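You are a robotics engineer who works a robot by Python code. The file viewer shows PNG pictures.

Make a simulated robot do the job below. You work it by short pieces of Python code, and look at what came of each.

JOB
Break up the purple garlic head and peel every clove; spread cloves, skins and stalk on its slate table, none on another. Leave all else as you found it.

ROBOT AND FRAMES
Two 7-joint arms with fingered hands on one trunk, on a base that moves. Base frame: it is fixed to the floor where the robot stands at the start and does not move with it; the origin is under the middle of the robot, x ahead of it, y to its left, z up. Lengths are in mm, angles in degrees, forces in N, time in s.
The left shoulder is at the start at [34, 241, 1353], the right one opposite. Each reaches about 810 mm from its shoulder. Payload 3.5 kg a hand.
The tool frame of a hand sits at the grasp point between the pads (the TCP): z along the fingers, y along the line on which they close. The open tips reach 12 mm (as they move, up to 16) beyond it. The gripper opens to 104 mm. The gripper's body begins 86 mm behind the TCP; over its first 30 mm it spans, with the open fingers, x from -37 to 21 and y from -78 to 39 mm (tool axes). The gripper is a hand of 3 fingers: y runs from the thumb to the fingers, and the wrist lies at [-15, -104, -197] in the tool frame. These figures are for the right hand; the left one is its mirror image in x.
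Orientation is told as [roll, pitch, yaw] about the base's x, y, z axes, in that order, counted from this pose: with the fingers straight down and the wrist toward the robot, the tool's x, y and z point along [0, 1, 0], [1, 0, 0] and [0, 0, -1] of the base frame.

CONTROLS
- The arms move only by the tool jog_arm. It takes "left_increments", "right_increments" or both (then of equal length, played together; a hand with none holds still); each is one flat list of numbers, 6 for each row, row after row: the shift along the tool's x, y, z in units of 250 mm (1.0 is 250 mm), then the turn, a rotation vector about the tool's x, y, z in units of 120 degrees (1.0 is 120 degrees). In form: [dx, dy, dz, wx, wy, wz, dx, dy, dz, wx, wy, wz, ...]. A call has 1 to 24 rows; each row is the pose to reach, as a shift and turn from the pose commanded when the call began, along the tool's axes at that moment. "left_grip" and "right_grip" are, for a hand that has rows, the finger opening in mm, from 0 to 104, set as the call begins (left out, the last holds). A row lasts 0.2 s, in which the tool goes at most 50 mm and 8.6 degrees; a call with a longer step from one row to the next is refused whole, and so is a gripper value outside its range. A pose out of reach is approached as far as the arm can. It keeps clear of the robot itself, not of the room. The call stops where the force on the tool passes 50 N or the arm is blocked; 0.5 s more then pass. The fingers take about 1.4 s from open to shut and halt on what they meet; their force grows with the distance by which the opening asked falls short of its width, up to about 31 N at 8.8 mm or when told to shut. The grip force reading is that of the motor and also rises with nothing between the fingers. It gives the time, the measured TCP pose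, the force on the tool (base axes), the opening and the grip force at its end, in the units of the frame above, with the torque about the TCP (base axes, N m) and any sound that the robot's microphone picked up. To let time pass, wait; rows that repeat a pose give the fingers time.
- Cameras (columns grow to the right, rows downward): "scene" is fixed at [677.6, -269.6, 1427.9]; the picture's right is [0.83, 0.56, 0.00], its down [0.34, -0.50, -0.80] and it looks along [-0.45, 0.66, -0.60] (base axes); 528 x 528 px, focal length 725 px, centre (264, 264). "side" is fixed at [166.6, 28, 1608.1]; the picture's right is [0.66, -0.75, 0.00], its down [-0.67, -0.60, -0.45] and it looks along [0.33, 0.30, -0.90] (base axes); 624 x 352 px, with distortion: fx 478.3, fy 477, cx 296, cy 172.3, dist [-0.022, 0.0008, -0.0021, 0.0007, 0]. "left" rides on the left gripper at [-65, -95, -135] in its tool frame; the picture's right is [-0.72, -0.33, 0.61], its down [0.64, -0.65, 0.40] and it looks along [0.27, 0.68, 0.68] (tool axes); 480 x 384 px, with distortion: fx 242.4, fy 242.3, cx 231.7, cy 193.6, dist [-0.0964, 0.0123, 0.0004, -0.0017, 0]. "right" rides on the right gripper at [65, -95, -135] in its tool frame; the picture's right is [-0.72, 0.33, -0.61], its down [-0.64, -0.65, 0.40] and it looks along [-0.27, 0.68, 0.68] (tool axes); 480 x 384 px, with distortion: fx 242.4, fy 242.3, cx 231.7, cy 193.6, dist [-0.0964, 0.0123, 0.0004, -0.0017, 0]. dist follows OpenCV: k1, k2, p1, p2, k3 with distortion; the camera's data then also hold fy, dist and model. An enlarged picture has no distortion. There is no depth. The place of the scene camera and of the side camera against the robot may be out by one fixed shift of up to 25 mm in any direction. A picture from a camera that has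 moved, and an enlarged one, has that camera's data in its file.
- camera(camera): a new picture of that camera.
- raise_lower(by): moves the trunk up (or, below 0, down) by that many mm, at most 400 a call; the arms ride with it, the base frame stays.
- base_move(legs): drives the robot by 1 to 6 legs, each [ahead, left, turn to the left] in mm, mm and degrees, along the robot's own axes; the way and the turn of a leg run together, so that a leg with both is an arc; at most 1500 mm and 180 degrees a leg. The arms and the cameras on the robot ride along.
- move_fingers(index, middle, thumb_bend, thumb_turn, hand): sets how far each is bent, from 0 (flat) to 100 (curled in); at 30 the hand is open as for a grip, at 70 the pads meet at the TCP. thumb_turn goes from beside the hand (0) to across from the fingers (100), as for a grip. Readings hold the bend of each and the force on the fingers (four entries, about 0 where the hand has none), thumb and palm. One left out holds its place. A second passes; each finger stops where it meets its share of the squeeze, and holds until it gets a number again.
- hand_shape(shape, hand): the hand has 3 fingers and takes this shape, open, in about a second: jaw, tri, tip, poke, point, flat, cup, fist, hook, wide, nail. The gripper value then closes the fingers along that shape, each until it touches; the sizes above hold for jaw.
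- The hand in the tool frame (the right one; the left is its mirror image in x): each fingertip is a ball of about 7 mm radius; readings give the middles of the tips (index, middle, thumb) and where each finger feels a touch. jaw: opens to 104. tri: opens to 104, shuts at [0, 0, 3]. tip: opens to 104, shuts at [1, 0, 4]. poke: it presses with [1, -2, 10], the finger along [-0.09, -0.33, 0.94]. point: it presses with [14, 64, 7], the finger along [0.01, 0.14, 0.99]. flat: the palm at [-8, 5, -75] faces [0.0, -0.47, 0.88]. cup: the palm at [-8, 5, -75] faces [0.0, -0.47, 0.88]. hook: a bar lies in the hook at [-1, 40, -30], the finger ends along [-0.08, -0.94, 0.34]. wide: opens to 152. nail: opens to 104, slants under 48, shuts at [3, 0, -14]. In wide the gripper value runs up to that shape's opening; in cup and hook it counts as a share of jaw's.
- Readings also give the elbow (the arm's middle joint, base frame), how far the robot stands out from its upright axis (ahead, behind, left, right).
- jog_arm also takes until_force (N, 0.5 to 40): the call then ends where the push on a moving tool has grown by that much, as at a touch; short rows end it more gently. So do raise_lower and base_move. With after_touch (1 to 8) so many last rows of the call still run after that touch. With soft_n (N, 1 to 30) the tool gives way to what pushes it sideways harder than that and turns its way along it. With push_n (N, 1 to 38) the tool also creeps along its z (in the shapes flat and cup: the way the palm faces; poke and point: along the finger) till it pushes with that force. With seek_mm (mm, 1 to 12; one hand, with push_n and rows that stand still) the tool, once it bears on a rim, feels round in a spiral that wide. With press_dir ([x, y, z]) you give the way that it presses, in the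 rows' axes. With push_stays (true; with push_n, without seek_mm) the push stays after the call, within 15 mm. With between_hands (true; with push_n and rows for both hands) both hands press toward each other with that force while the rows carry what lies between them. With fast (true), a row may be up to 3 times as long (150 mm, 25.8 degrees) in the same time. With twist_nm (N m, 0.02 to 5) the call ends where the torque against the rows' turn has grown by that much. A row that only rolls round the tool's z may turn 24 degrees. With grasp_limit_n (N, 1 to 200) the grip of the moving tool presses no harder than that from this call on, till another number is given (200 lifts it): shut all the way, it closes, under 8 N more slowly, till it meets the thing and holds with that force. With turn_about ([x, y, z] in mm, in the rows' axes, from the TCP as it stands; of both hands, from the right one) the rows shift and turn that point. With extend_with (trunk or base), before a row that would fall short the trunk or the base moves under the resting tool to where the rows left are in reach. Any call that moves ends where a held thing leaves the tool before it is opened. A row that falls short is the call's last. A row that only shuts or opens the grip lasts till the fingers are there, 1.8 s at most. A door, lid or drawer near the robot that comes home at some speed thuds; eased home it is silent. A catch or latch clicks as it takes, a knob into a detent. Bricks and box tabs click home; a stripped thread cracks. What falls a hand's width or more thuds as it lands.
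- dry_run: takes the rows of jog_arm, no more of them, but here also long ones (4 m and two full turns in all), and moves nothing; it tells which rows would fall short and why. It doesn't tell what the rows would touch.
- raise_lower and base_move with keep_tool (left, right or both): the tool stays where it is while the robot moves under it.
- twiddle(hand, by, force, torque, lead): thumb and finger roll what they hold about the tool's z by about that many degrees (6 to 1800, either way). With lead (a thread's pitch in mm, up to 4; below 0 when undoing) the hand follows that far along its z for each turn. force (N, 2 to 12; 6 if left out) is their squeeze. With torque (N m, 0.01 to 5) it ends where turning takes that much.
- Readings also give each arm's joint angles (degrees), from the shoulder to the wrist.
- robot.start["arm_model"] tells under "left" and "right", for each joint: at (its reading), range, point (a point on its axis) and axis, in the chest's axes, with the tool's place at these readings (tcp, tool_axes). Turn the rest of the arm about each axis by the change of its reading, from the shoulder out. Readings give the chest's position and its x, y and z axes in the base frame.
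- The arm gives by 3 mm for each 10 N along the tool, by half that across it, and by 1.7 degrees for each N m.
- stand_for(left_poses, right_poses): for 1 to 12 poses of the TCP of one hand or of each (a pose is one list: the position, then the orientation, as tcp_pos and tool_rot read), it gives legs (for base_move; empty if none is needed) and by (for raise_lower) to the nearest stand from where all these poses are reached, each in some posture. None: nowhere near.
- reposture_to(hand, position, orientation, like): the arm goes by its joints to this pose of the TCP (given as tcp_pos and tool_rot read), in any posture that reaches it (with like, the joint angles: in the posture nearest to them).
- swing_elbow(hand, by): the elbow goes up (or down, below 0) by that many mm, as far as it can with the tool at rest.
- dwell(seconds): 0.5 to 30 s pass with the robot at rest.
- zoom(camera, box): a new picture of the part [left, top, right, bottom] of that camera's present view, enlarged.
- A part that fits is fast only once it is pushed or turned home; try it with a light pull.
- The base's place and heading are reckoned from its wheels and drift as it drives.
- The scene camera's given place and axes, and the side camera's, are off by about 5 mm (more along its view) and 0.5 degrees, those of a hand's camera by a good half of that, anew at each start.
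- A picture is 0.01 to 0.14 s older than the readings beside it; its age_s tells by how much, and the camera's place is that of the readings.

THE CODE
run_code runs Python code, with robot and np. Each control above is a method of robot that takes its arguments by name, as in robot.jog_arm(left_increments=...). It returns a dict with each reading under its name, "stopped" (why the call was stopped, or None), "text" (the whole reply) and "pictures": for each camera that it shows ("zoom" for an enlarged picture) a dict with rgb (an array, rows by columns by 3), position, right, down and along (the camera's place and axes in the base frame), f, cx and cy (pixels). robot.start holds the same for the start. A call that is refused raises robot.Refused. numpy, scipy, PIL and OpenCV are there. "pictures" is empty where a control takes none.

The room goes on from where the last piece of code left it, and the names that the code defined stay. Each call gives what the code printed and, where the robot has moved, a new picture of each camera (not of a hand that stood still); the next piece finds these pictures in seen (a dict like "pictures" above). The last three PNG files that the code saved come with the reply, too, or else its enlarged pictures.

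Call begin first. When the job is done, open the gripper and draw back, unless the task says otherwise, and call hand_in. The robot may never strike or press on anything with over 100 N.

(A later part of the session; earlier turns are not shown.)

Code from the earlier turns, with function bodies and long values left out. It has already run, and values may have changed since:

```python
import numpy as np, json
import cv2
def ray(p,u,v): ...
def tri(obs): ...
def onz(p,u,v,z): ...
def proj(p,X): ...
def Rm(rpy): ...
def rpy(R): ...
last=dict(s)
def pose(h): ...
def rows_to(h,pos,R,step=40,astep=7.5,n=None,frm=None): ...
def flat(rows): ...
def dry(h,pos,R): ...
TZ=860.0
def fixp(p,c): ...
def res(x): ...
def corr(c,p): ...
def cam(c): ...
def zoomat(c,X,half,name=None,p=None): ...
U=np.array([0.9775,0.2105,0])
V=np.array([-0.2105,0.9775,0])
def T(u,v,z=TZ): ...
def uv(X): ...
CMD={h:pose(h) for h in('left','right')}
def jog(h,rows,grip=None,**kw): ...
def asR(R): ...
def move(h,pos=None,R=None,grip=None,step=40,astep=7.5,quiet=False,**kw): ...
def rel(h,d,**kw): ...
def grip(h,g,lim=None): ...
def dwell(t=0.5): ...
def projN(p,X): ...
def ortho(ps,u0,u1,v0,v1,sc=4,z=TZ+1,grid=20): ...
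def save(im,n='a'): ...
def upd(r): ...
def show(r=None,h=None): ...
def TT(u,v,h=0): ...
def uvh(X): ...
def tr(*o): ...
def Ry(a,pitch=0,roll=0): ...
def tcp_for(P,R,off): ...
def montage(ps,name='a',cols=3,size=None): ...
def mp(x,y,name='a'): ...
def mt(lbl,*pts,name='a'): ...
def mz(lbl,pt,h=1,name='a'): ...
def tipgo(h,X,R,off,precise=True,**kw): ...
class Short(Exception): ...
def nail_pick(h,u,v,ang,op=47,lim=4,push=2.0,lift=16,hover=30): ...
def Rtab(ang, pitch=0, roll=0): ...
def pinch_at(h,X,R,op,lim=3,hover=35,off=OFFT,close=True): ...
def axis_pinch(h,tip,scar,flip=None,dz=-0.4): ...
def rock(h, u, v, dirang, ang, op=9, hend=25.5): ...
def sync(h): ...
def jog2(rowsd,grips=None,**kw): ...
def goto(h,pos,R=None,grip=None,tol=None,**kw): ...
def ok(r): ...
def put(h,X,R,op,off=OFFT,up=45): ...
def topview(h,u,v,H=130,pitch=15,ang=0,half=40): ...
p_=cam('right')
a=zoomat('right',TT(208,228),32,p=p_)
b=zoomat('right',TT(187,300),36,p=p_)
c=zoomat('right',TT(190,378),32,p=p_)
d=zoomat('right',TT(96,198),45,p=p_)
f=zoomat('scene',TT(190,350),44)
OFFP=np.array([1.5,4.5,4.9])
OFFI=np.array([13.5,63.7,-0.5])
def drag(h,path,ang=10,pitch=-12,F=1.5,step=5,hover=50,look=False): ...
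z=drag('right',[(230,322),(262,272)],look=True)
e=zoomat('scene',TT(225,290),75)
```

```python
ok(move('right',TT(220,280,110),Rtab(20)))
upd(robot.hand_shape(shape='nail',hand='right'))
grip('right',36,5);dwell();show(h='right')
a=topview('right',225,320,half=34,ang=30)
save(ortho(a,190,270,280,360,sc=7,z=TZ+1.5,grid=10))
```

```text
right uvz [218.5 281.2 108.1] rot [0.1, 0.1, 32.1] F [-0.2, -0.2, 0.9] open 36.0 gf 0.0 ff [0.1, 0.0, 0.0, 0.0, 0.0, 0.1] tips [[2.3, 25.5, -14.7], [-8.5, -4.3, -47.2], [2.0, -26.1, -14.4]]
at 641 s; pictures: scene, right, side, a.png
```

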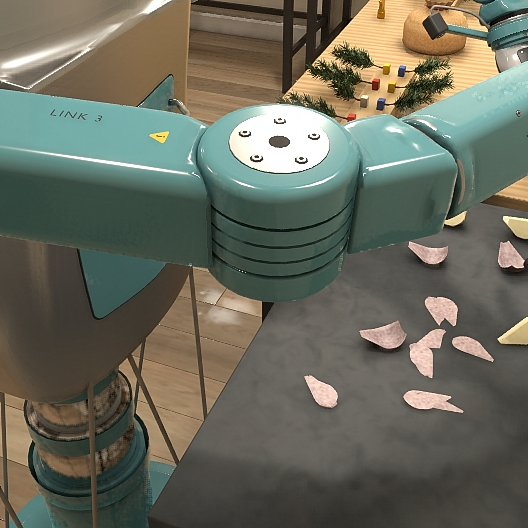

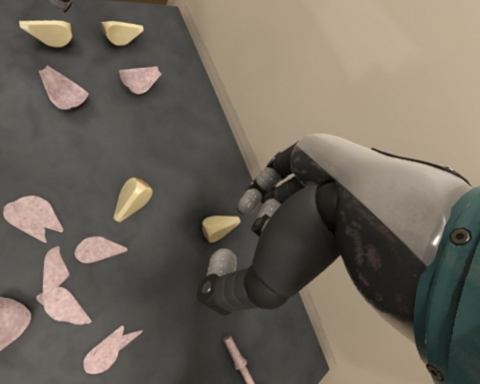

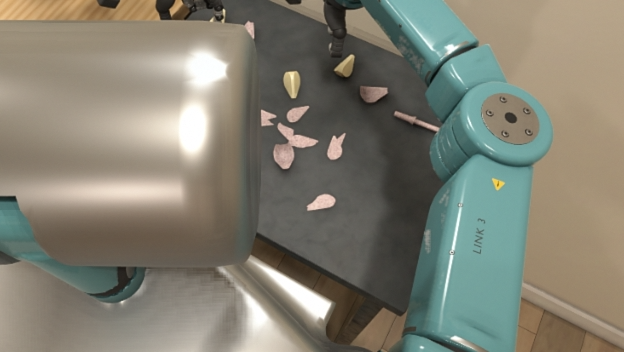

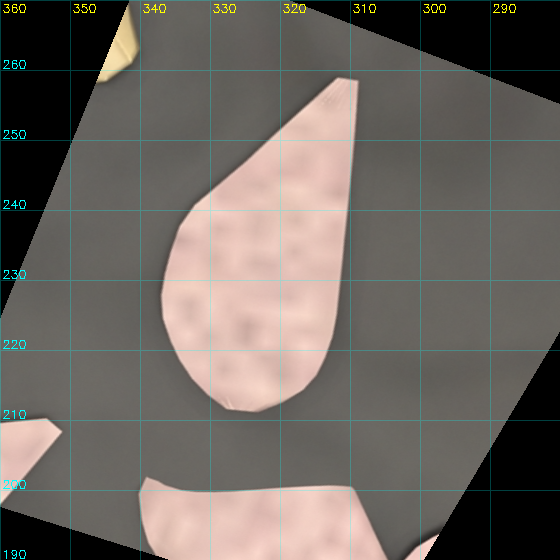

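```python
def nail_pick(h,u,v,ang,op=36,lim=4,push=3.0,lift=16,hover=35):
    R=Rtab(ang);off=np.array([-2.2 if h=='left' else 2.2,0,0])
    cur=CMD[h][0];P_=tcp_for(TT(u,v,hover),R,off)
    ok(move(h,[P_[0],P_[1],max(P_[2],min(cur[2],TZ+70))],R,grip=op))
    ok(move(h,tcp_for(TT(u,v,1),R,off),R,step=10))
    r=move(h,tcp_for(TT(u,v,-12),R,off),R,step=1.5,until_force=2,quiet=True);show(h=h)
    r=jog(h,[np.zeros(6)]*2,push_n=push)
    r=jog(h,[np.zeros(6)]*2,0,grasp_limit_n=lim,push_n=push);dwell(0.7);show(h=h)
    if lift:
        r=rel(h,[0,0,lift],step=4);show(h=h)
    return r
ok(move('right',TT(228,315,90),Rtab(84.5)))
nail_pick('right',228,324.5,84.5,lift=0)
X=TT(228,324,5);a=zoomat('right',X,50);b=zoomat('left',X,36)
rel('right',[0,0,16],step=4);show(h='right')
c=zoomat('right',X+[0,0,10],50);d=zoomat('left',X+[0,0,10],36);montage([a,b,c,d],'a',cols=4)
```

```text
right uvz [230.4 325.   -7.1] rot [-0.1, 0.0, 96.6] F [-0.2, 0.6, 1.0] open 36.0 gf 0.0 ff [1.1, 0.1, 0.1, 0.1, 0.0, 0.0] tips [[2.3, 25.5, -14.7], [-8.5, -4.3, -47.2], [1.2, -25.6, -15.3]]
right uvz [230.7 325.7  -6.7] rot [-0.1, 0.1, 96.7] F [-0.4, -0.9, 3.5] open 13.9 gf 4.1 ff [8.5, 0.1, 0.0, 0.1, 7.7, 0.0] tips [[2.7, 13.2, -14.3], [-9.5, -3.6, -55.2], [2.2, -15.8, -14.4]]
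STOP right stopped in row 4 (right hand): the held thing left the tool; the commanded pose is now the measured one
right uvz [232.9 323.1  -0.1] rot [0.0, 0.2, 96.6] F [0.3, 0.6, 0.0] open 0.9 gf 0.1 ff [0.0, 0.0, 0.0, 0.0, 0.0, 0.0] tips [[4.0, 6.0, -12.9], [-9.0, -3.7, -47.1], [1.8, -9.3, -14.4]]
at 652 s; pictures: scene, right, side, a.png
```

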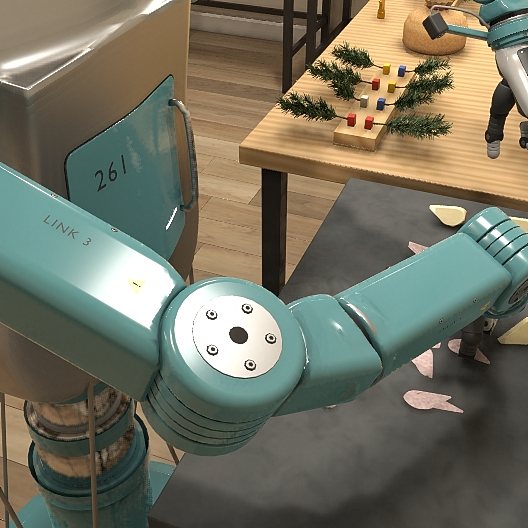

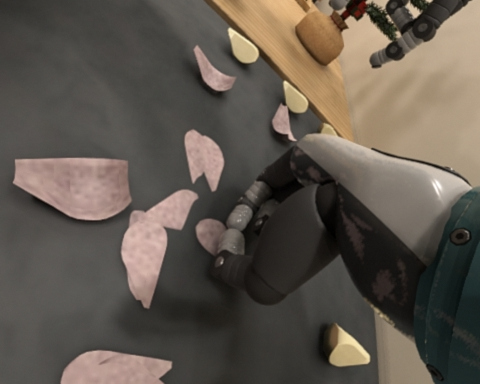

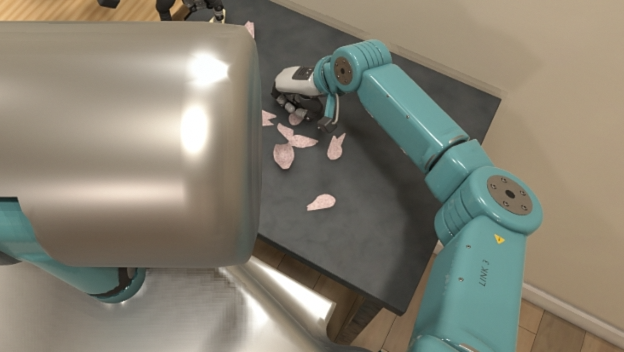

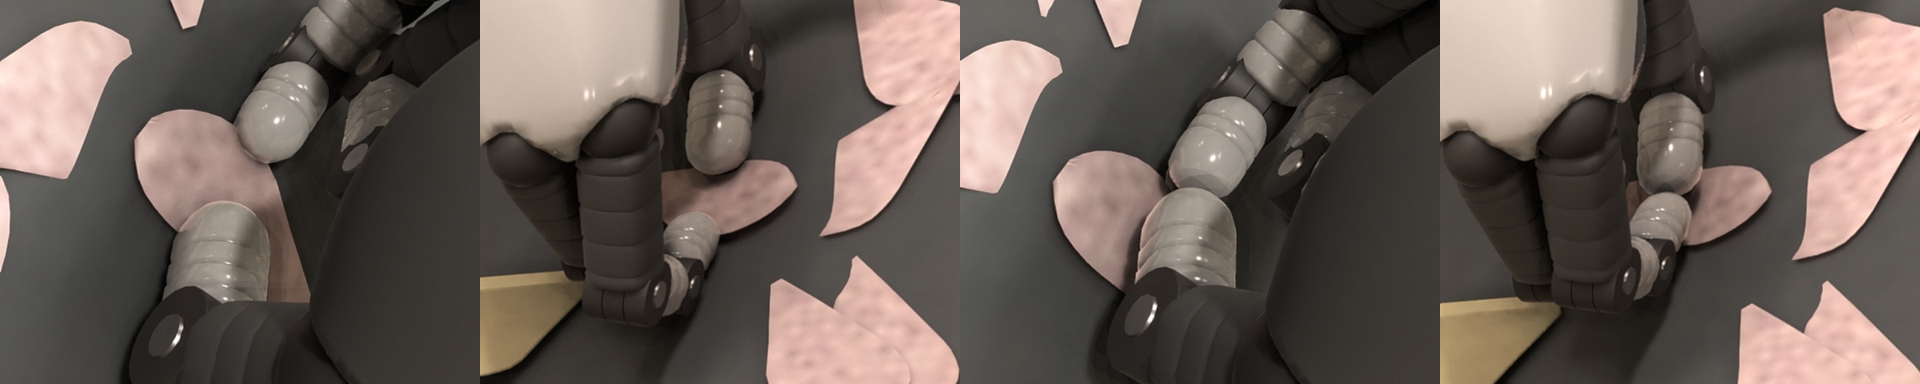

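```python
def slide(h,path,F=2.0,step=6,turn=0):
    p0,R=CMD[h];rows=[];p=np.zeros(3);segs=[np.array(d[0]*U+d[1]*V) for d in path]
    N=sum(int(np.ceil(np.linalg.norm(d)/step)) for d in segs);k=0
    for d in segs:
        n=int(np.ceil(np.linalg.norm(d)/step))
        for i in range(n):
            p=p+d/n;k+=1;rows.append(np.r_[R.T@p/250,R.T@np.array([0,0,turn*k/N])/120])
    assert len(rows)<=24,len(rows)
    r=jog(h,rows,push_n=F,press_dir=[float(x) for x in R.T@[0,0,-1.]])
    print('slid to',uvh(pose(h)[0]).round(1),last[h+'_wrist_force'],'open',last[h+'_opening'],last[h+'_finger forces'],r['stopped'])
    return r
def let_go(h,op=36,up=45):
    grip(h,op);dwell(0.5);rel(h,[0,0,8],step=3,quiet=True);rel(h,[0,0,up],step=15)
rel('right',[0,0,15],grip=36,step=8);dwell(1)
nail_pick('right',228,324.5,84.5,lift=0,lim=3,push=2.5,hover=15)
slide('right',[(38,-62)])
a=zoomat('right',pose('right')[0],70)
let_go('right')
b=zoomat('side',TT(230,290),45);montage([a,b],'a',size=384)
```

```text
right uvz [229.7 323.8  -6.4] rot [0.0, 0.1, 96.6] F [-0.8, 0.5, 1.0] open 35.4 gf 0.1 ff [1.0, 0.0, 0.1, 0.1, 0.2, 0.0] tips [[2.0, 25.1, -13.4], [-8.5, -2.9, -47.1], [2.0, -25.2, -14.8]]
right uvz [228.8 324.1  -6.7] rot [0.0, 0.1, 96.6] F [0.3, -0.6, 1.0] open 17.5 gf 2.7 ff [5.4, 0.0, 0.0, 0.0, 5.7, 0.1] tips [[2.3, 15.1, -14.5], [-8.8, -2.5, -52.2], [3.5, -17.9, -14.2]]
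slid to [267.3 264.1  -6.9] [-0.9, 0.6, 2.8] open 17.8 [6.2, 0.0, 0.0, 0.0, 6.6, 0.1] None
at 668 s; pictures: scene, right, side, a.png
```

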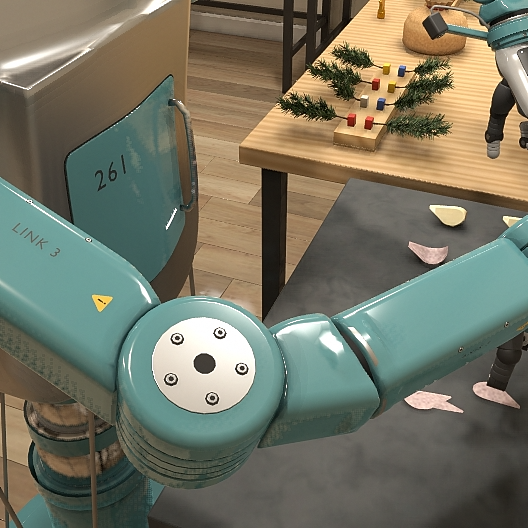

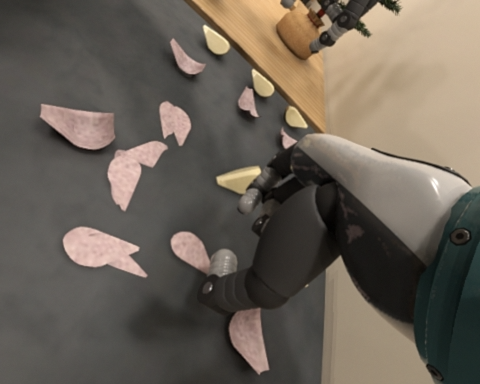

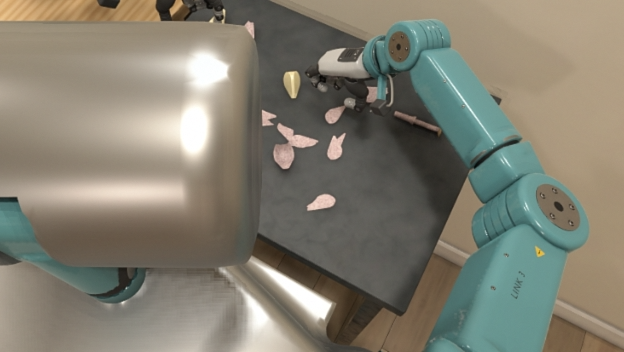

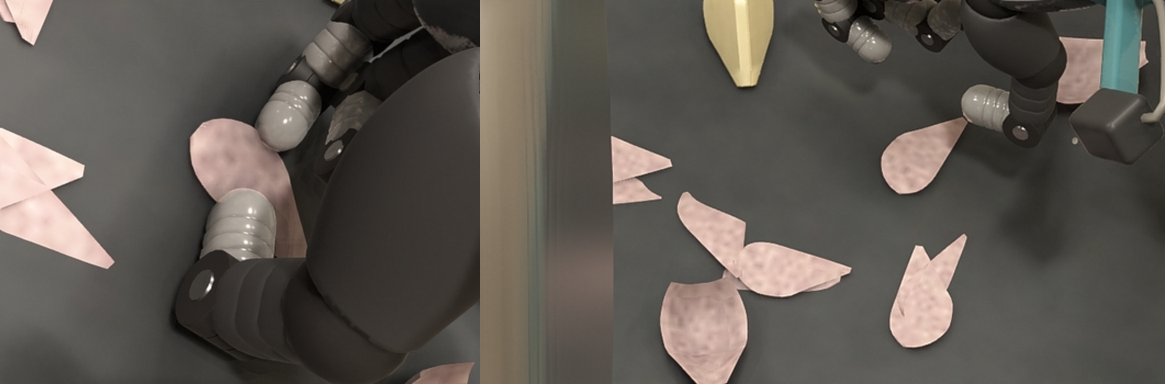

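```python
rel('right',[0,0,30])
ok(move('right',TT(194,315,80),Rtab(-19)))
nail_pick('right',194.3,322,-19,lift=0,lim=3,push=2.5,op=36)
a=zoomat('right',pose('right')[0],70)
slide('right',[(36,4)])
let_go('right')
b=topview('right',200,330,half=62,ang=10)
save(np.hstack([cv2.resize(a['rgb'],(600,480)),ortho(b,150,270,240,410,sc=4,z=TZ+1.5,grid=10)]))
```

```text
right uvz [195.  320.9  -6.8] rot [0.4, -0.1, -6.8] F [0.5, 0.2, 1.6] open 36.5 gf 0.1 ff [1.8, 0.0, 0.0, 0.1, 0.0, 0.0] tips [[1.5, 25.4, -13.8], [-9.0, -3.1, -47.5], [1.0, -25.0, -15.1]]
right uvz [194.8 321.3  -7.1] rot [0.4, 0.0, -6.8] F [-0.4, 0.1, 3.6] open 17.1 gf 2.6 ff [6.5, 0.1, 0.1, 0.0, 5.4, 0.1] tips [[2.6, 15.3, -14.6], [-9.1, -4.6, -52.1], [2.2, -18.0, -15.4]]
slid to [230.1 324.6  -6.8] [-0.9, 0.5, 2.1] open 16.2 [8.5, 0.0, 0.0, 0.1, 5.9, 0.1] None
at 687 s; pictures: scene, right, side, a.png
```

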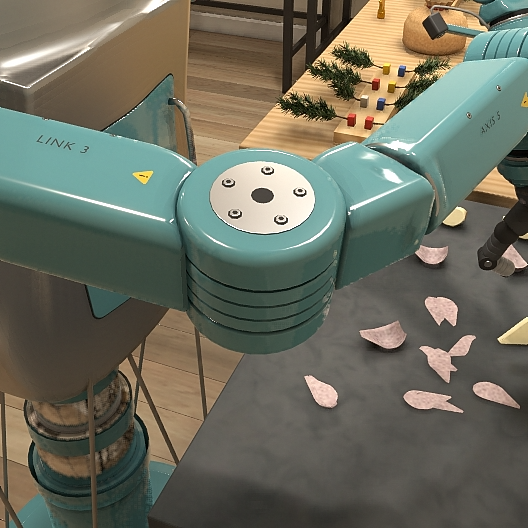

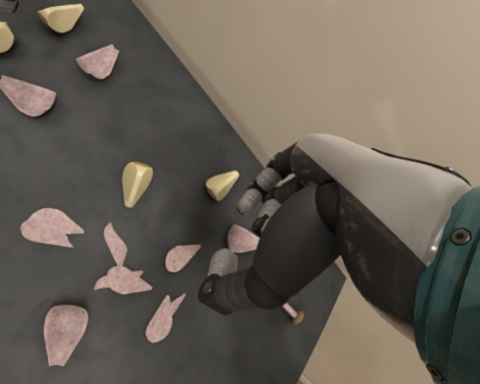

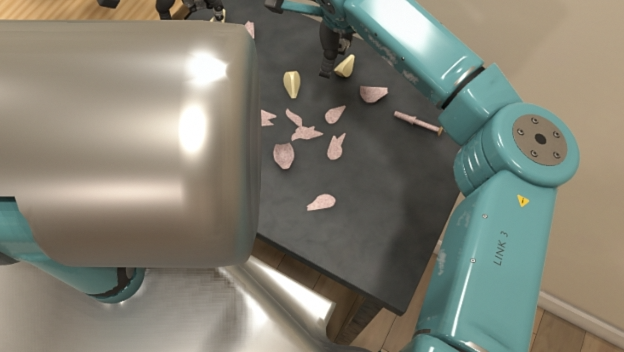

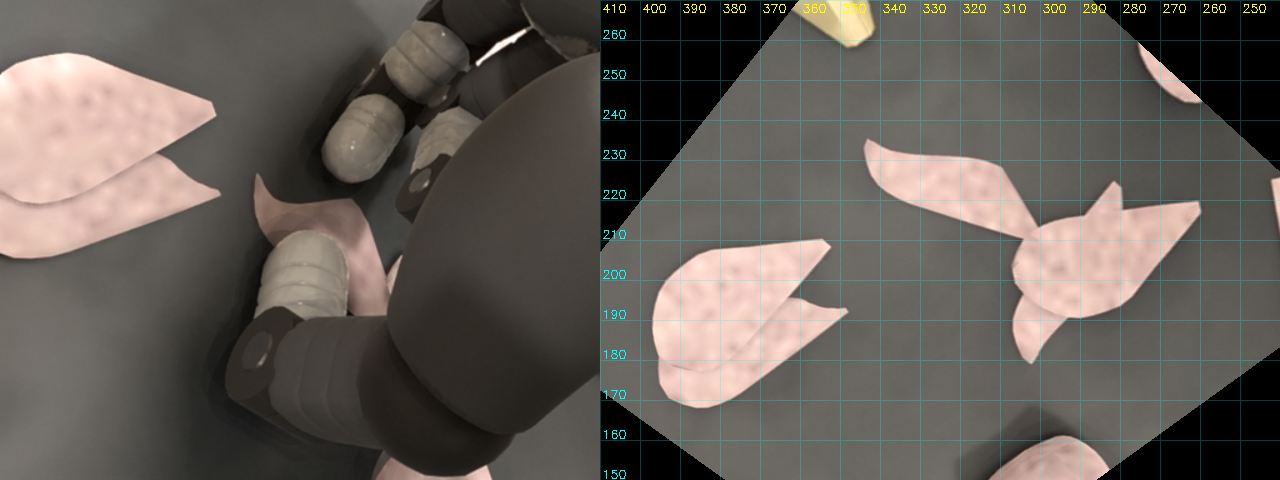

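```python
upd(robot.hand_shape(shape='point',hand='right'))
z=drag('right',[(202,296),(208,268)],look=True,F=1.5,step=3,ang=20)
rel('right',[0,0,40])
b=topview('right',200,300,half=55,ang=10)
save(np.hstack([cv2.resize(z['rgb'],(480,480)),ortho(b,150,270,220,380,sc=4,z=TZ+1.5,grid=10)]))
```

```text
touch h 8.2 end [207.2 268.6   7.9] [-0.3, 0.3, 0.0] [0.1, 0.0, 0.1, 0.1, 0.0, 0.1] None
at 701 s; pictures: scene, right, side, a.png
```

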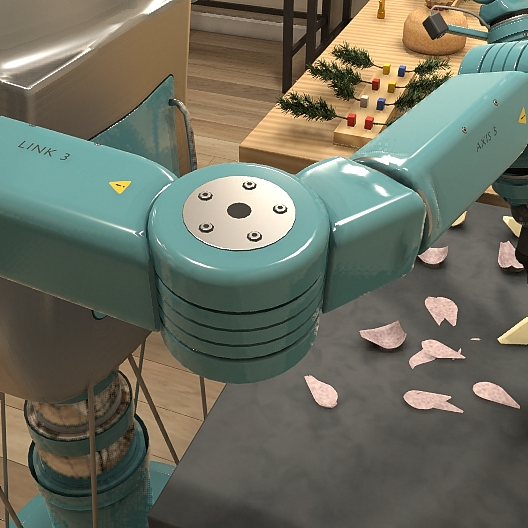

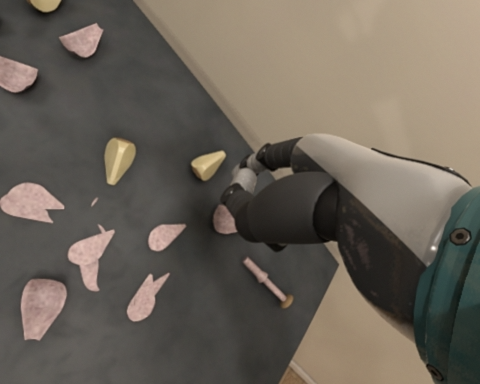

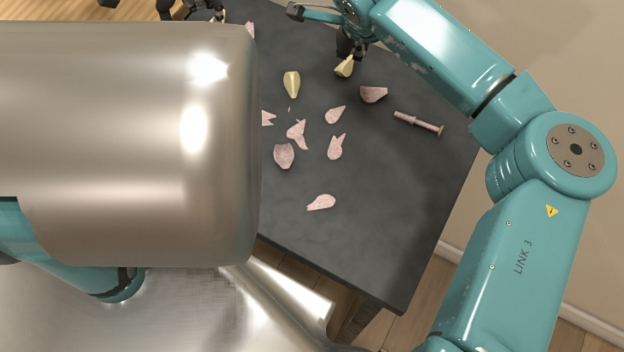

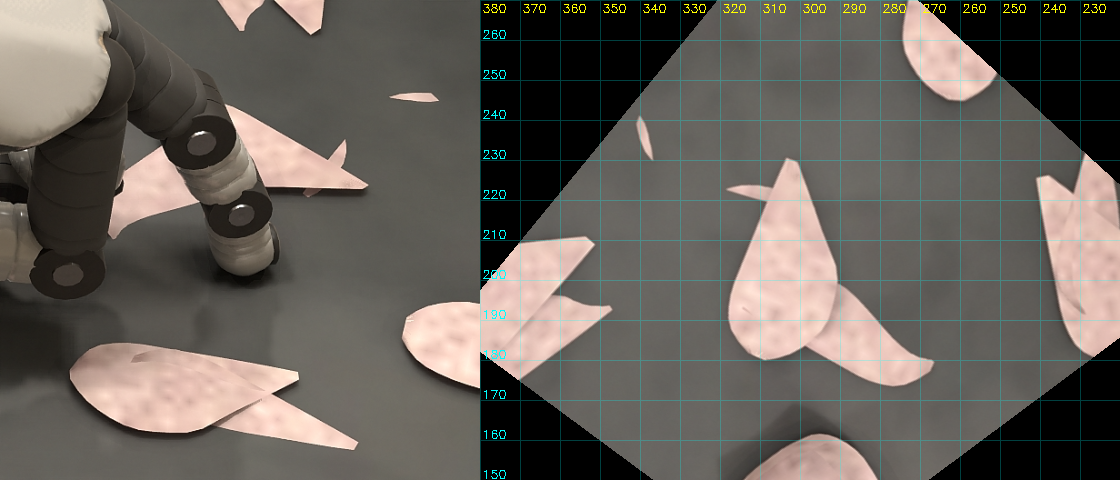

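```python
p_=cam('right');a=zoomat('right',TT(215,315),34,p=p_);c=zoomat('scene',TT(215,310),44)
dwell(5)
b=zoomat('right',TT(215,315),34);d=zoomat('scene',TT(215,310),44)
montage([a,b,c,d],'a',size=384,cols=4)
```

```text
at 706 s; pictures: scene, side, a.png
```

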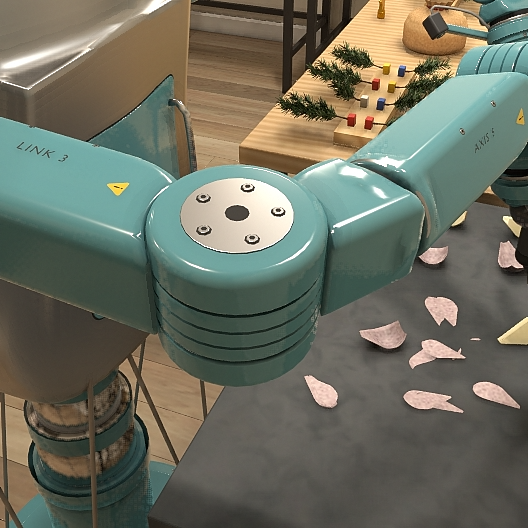

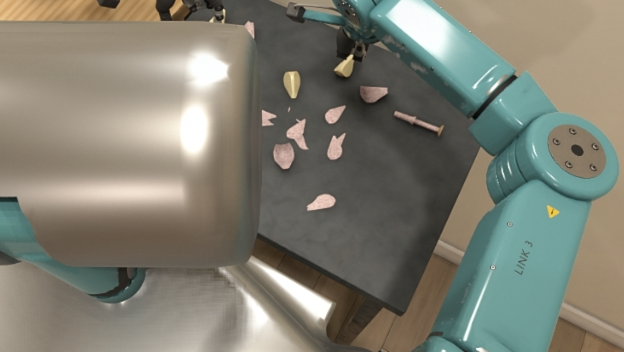

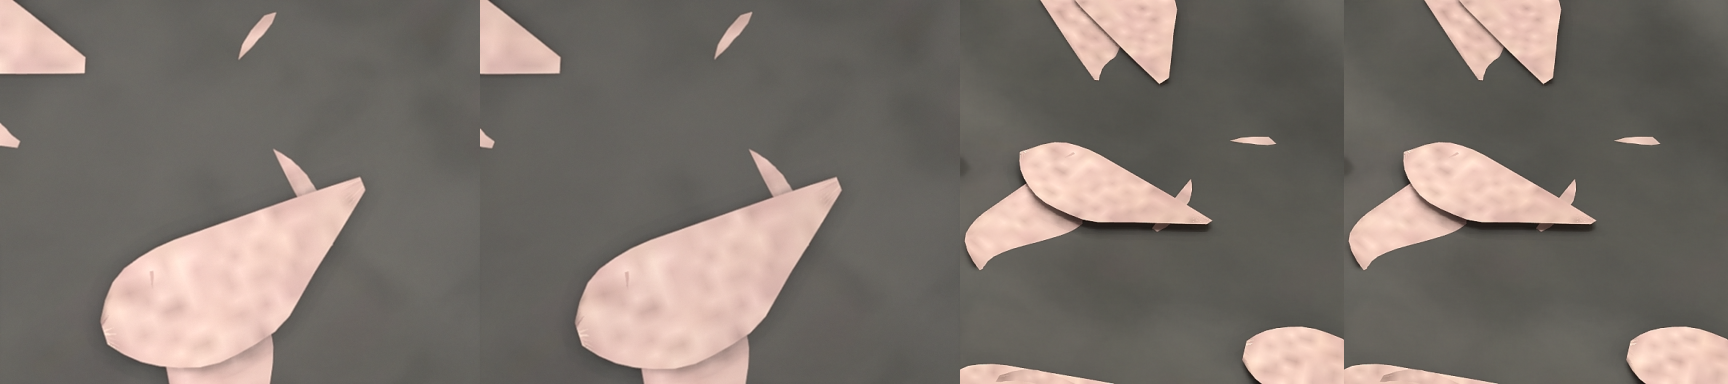

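```python
ok(move('left',TT(190,560,180),Ry(-50)))
upd(robot.hand_shape(shape='nail',hand='right'))
grip('right',25,5);dwell(1.0)
ok(move('right',TT(191,380,90),Rtab(46)))
nail_pick('right',192,386.5,46,lift=0,lim=3,push=3,op=25)
a=zoomat('right',pose('right')[0],70)
slide('right',[(26,46)],step=4)
c=zoomat('right',pose('right')[0],90)
let_go('right')
rel('right',[0,0,30])
b=topview('right',200,380,half=62,ang=30,H=120,pitch=5)
save(np.hstack([cv2.resize(a['rgb'],(500,400)),cv2.resize(c['rgb'],(500,400)),ortho(b,150,250,290,470,sc=4,z=TZ+1.5,grid=10)]))
```

```text
right uvz [194.1 384.9  -4.7] rot [-0.1, 0.0, 58.2] F [0.6, 0.5, 0.3] open 24.5 gf 0.1 ff [0.1, 0.0, 0.0, 0.0, 0.4, 0.0] tips [[2.5, 20.0, -14.6], [-8.6, -3.9, -46.6], [2.0, -19.8, -14.3]]
right uvz [195.3 386.2  -5.8] rot [-0.1, 0.0, 58.2] F [-0.5, 0.5, 1.4] open 10.5 gf 3.4 ff [2.5, 0.0, 0.0, 0.1, 1.5, 0.0] tips [[3.5, 13.6, -13.7], [-8.6, -3.9, -52.5], [2.8, -11.6, -16.4]]
slid to [220.6 431.6  -7.4] [0.1, -0.3, 2.9] open 2.3 [2.5, 0.1, 0.1, 0.1, 0.6, 0.0] None
at 733 s; pictures: scene, right, left, side, a.png
```

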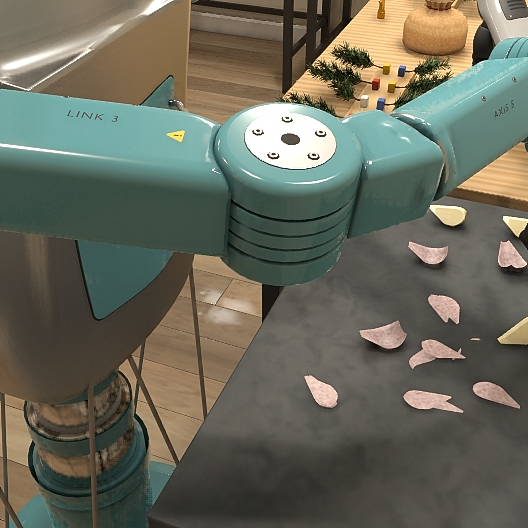

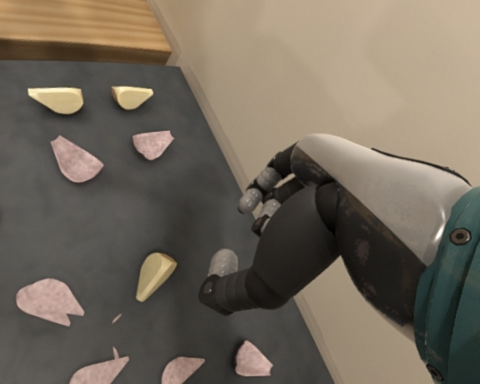

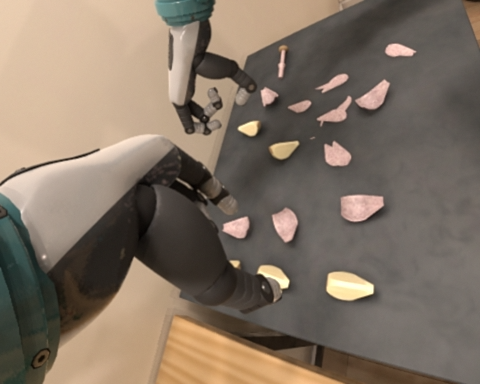

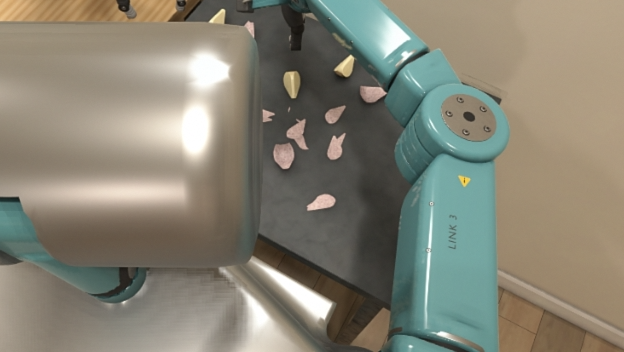

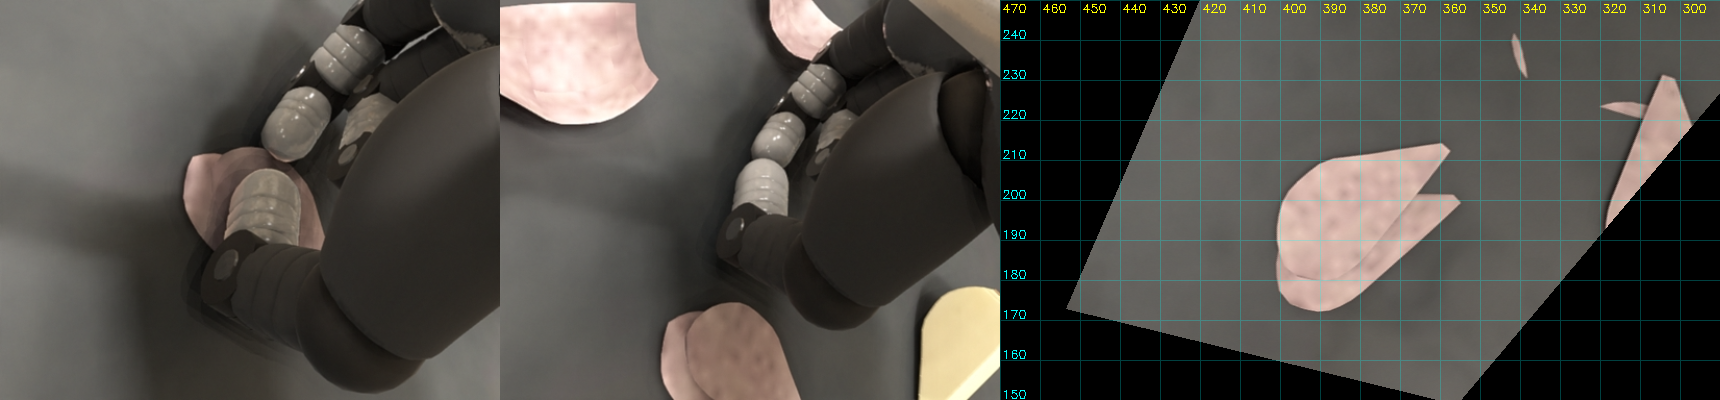

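```python
ok(move('right',TT(150,100,150),Rtab(15)))
upd(robot.hand_shape(shape='nail',hand='left'))
grip('left',48,5);dwell(1.0)
ok(move('left',TT(240,450,150),Ry(-40)))
b=topview('left',195,380,half=34,ang=-30,H=120,pitch=10)
save(ortho(b,160,230,340,420,sc=9,z=TZ+2,grid=10));show(h='left')
```

```text
left uvz [291.6 401.3 121.7] rot [0.0, 10.1, -17.7] F [0.2, -0.3, -0.2] open 47.9 gf 0.1 ff [0.0, 0.0, 0.0, 0.1, 0.0, 0.0] tips [[-1.3, 31.0, -14.9], [9.7, -4.1, -47.0], [-0.6, -32.3, -14.3]]
at 742 s; pictures: scene, right, left, side, a.png
```

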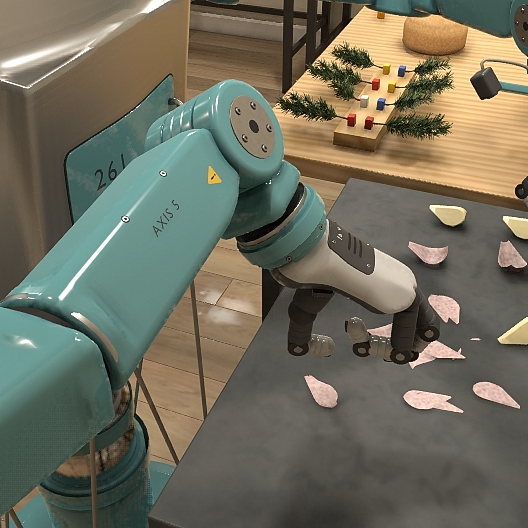

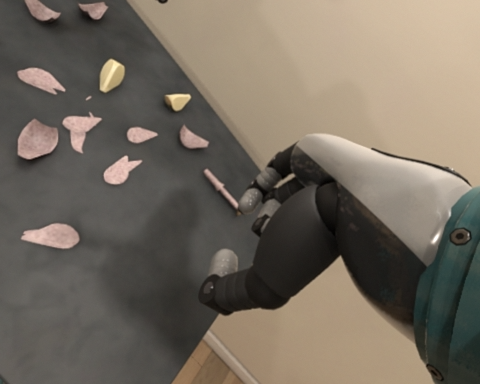

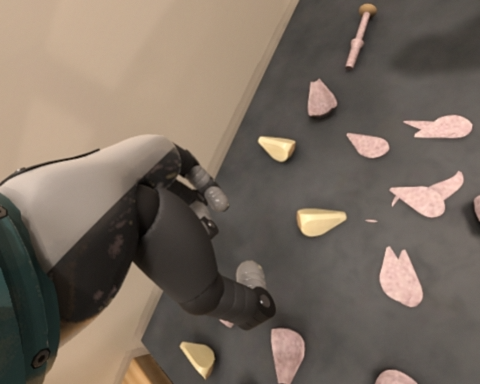

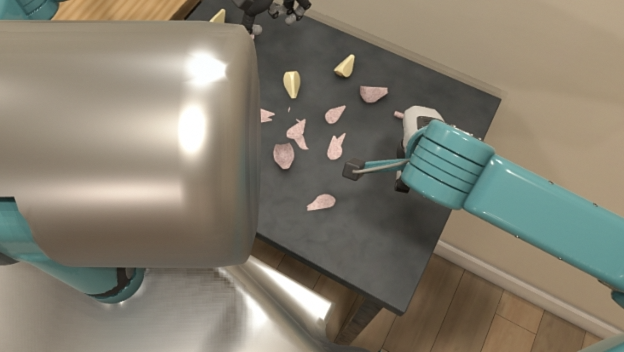

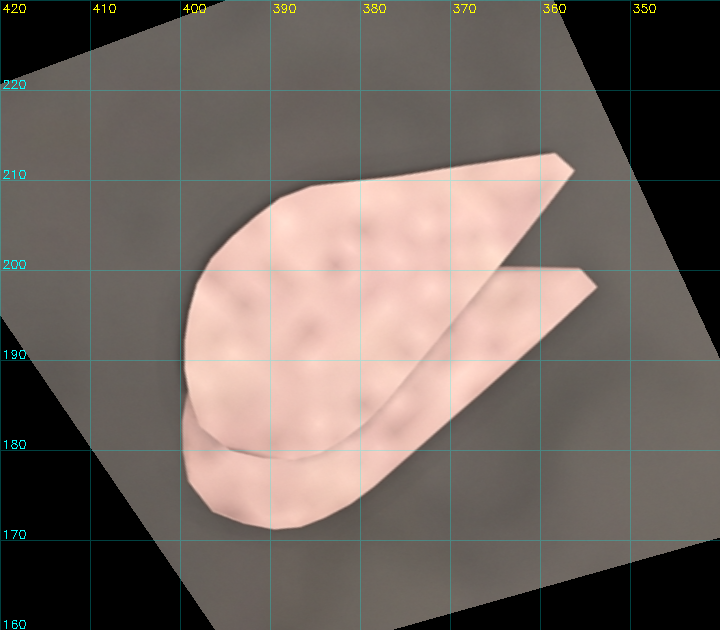

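```python
def nail_pick(h,u,v,ang,op=36,lim=4,push=3.0,lift=0,hover=35,x=None):
    R=Rtab(ang)
    if x is None: x=2.2 if op<42 else 1.0
    off=np.array([-x if h=='left' else x,0,0])
    cur=CMD[h][0];P_=tcp_for(TT(u,v,hover),R,off)
    ok(move(h,[P_[0],P_[1],max(P_[2],min(cur[2],TZ+70))],R,grip=op))
    for hh in (20,8,0): ok(move(h,tcp_for(TT(u,v,hh),R,off),R,step=20))
    r=move(h,tcp_for(TT(u,v,-12),R,off),R,step=1.5,until_force=2,quiet=True);show(h=h)
    r=jog(h,[np.zeros(6)]*2,push_n=push)
    r=jog(h,[np.zeros(6)]*2,0,grasp_limit_n=lim,push_n=push);dwell(0.7);show(h=h)
    if lift:
        r=rel(h,[0,0,lift],step=4);show(h=h)
    return r
ok(move('left',TT(203,380,80),Rtab(-66)))
nail_pick('left',202.7,378.2,-66,op=48,lim=3,push=2.5)
a=zoomat('left',TT(200,380),70)
if last['left_opening']>30:
    slide('left',[(14,12),(5,45)],step=4)
c=zoomat('left',pose('left')[0],100)
montage([a,c],'a')
```

```text
left uvz [204.6 378.3  -5.7] rot [0.1, -0.2, -53.5] F [0.1, 0.4, -0.2] open 47.9 gf 0.1 ff [0.0, 0.1, 0.1, 0.1, 0.5, 0.0] tips [[-1.3, 31.0, -14.9], [9.7, -4.1, -47.0], [-0.6, -32.3, -14.3]]
left uvz [205.2 377.9  -6.7] rot [0.0, -0.2, -53.5] F [-0.2, 0.9, 2.9] open 0.0 gf 3.0 ff [0.0, 0.0, 0.1, 0.0, 0.1, 0.0] tips [[-4.1, 4.7, -13.0], [9.7, -4.1, -47.0], [-1.4, -7.0, -14.0]]
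at 752 s; pictures: scene, left, side, a.png
```

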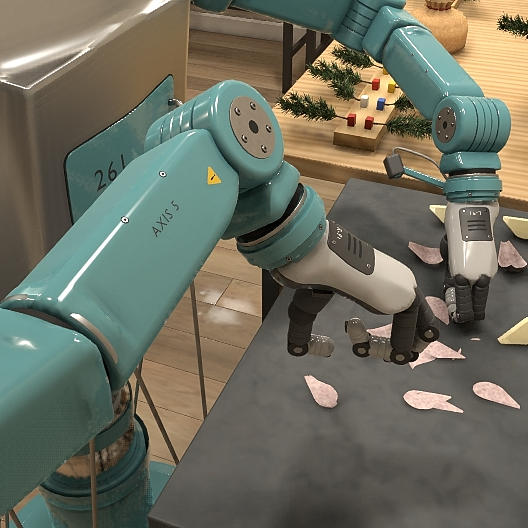

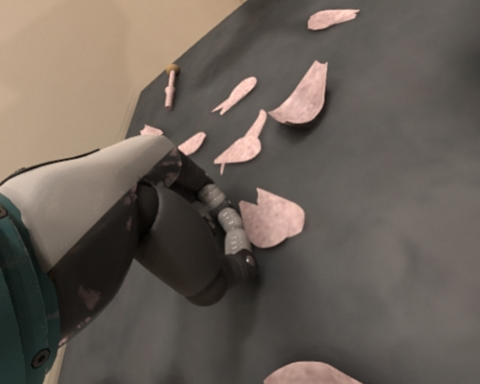

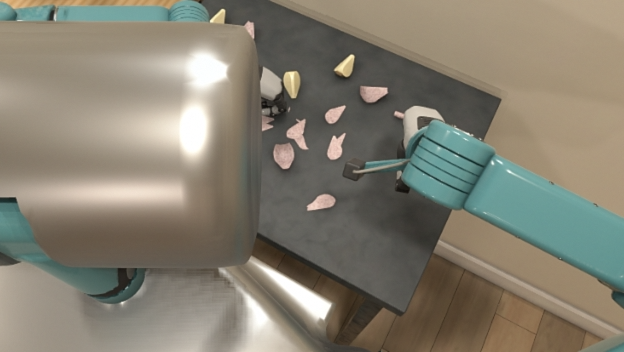

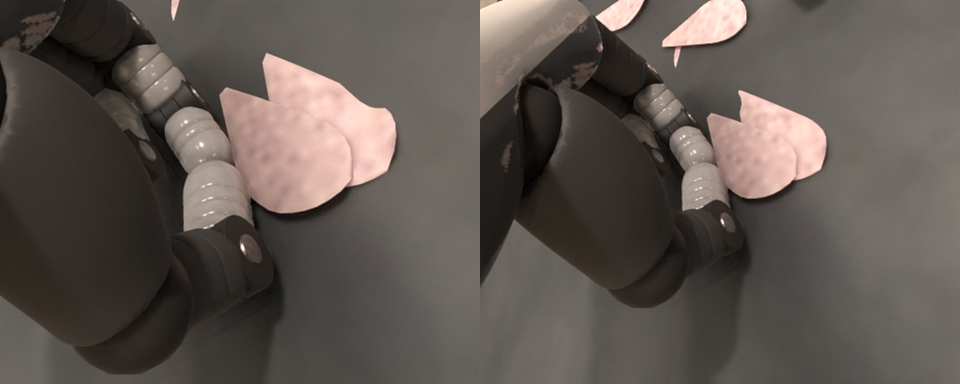

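```python
rel('left',[0,0,10],step=3);rel('left',[0,0,60],step=20,grip=30)
b=topview('left',185,380,half=36,ang=-30,H=120,pitch=10)
c=zoomat('right',TT(185,380),32);d=zoomat('scene',TT(185,380),44)
save(np.hstack([ortho(b,140,220,335,425,sc=7,z=TZ+1.5,grid=10),cv2.resize(c['rgb'],(700,560)),cv2.resize(d['rgb'],(560,560))]))
```

```text
at 756 s; pictures: scene, left, side, a.png
```

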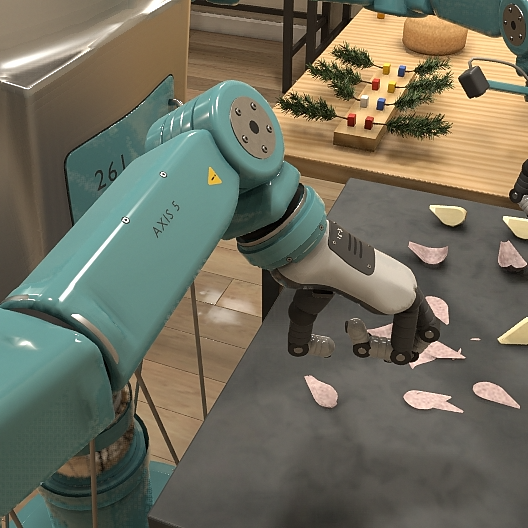

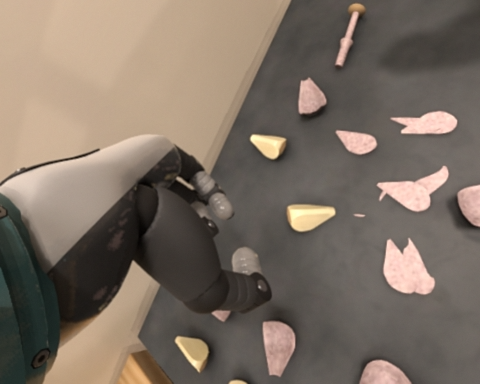

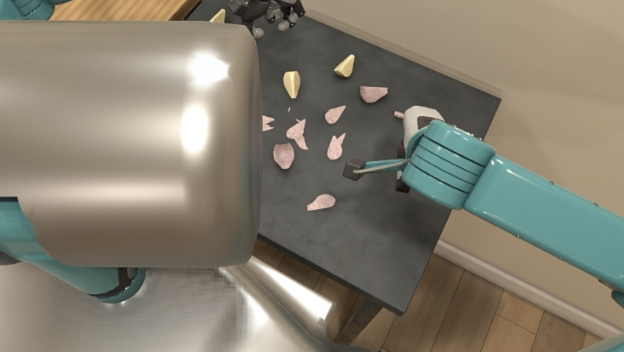

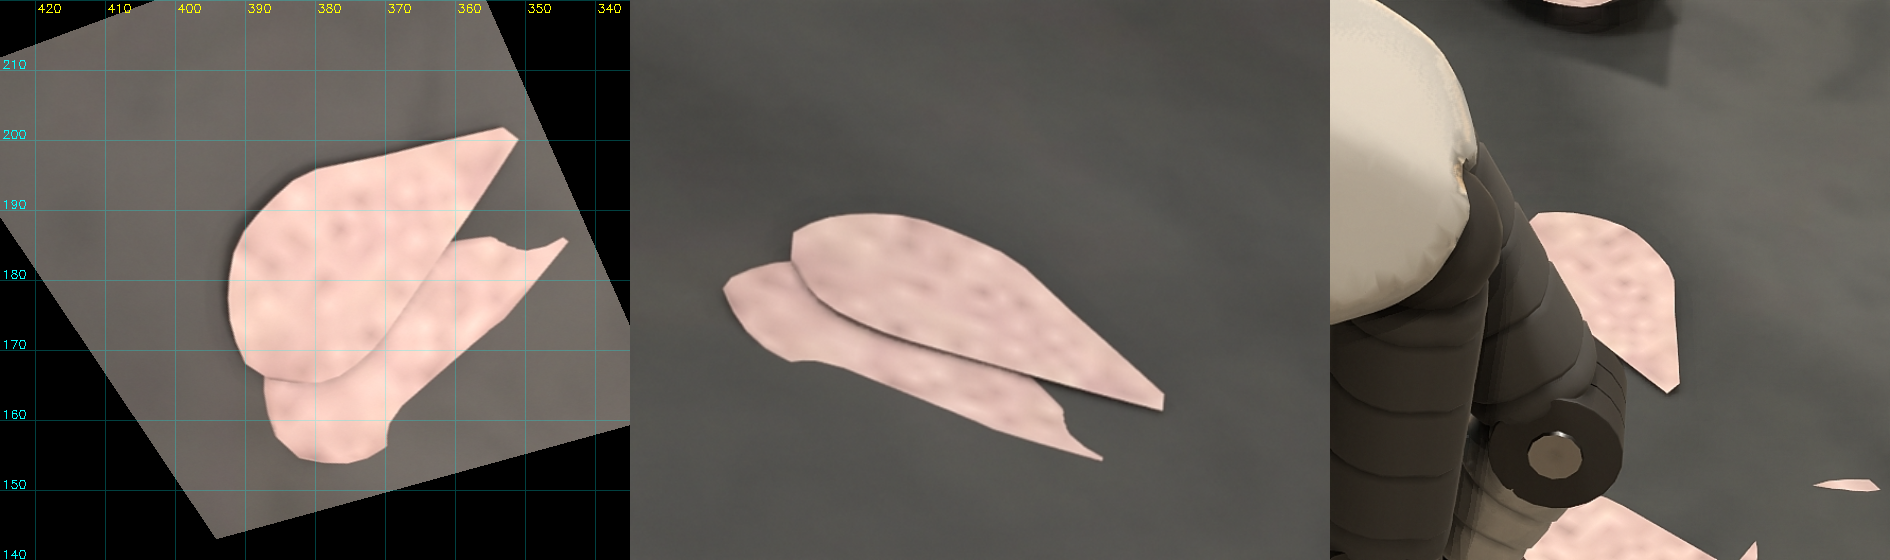

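```python
def blade_push(h,u,v,ang,dist,finger='thumb',op=32,F=1.5,back=5,step=3,hover=30,path=None,pitch=0):
    # (u,v): point on the skin's edge; ang: push direction in the table frame
    yaw=ang if finger=='thumb' else (ang+360)%360-180
    R=Rtab(yaw,pitch);sx=-1 if h=='left' else 1
    off=np.array([sx*(1.8 if finger=='thumb' else 2.5),(op/2+4.3)*(-1 if finger=='thumb' else 1),0])
    d=np.array([np.cos(np.radians(ang)),np.sin(np.radians(ang))]);s=np.array([u,v])-d*back
    cur=CMD[h][0];P_=tcp_for(TT(*s,hover),R,off)
    ok(move(h,[P_[0],P_[1],max(P_[2],min(cur[2],TZ+80))],R,grip=op,grasp_limit_n=8))
    for hh in (20,8,0): ok(move(h,tcp_for(TT(*s,hh),R,off),R,step=20))
    r=move(h,tcp_for(TT(*s,-12),R,off),R,step=1.2,until_force=1.2,quiet=True);show(h=h)
    jog(h,[np.zeros(6)]*2,push_n=F)
    a=zoomat(h,TT(u,v),60)
    slide(h,path or [d*(dist+back)],F=F,step=step)
    b=zoomat(h,pose(h)[0],90)
    rel(h,-(d[0]*U+d[1]*V)*3,step=3,quiet=True);rel(h,[0,0,8],step=3,quiet=True);rel(h,[0,0,55],step=20)
    return a,b
ok(move('left',TT(190,390,110),Rtab(55)))
a,c=blade_push('left',176,367.5,55,32)
ok(move('left',TT(230,410,130),Rtab(0)))
b=topview('left',190,385,half=50,ang=-30,H=120,pitch=10)
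save(np.hstack([cv2.resize(a['rgb'],(560,450)),cv2.resize(c['rgb'],(560,450)),ortho(b,140,240,335,445,sc=4.5,z=TZ+1.5,grid=10)]))
```

```text
left uvz [185.4 381.1  -4.7] rot [0.2, -0.2, 67.4] F [-0.9, -0.8, 0.8] open 32.0 gf 0.0 ff [0.1, 0.0, 0.0, 0.0, 0.1, 0.0] tips [[-1.9, 23.1, -14.0], [8.1, -4.1, -47.5], [-2.7, -24.0, -14.8]]
slid to [207.2 411.5  -5.8] [-0.1, -0.4, 2.3] open 31.7 [0.0, 0.0, 0.1, 0.0, 1.2, 0.1] None
at 774 s; pictures: scene, left, side, a.png
```

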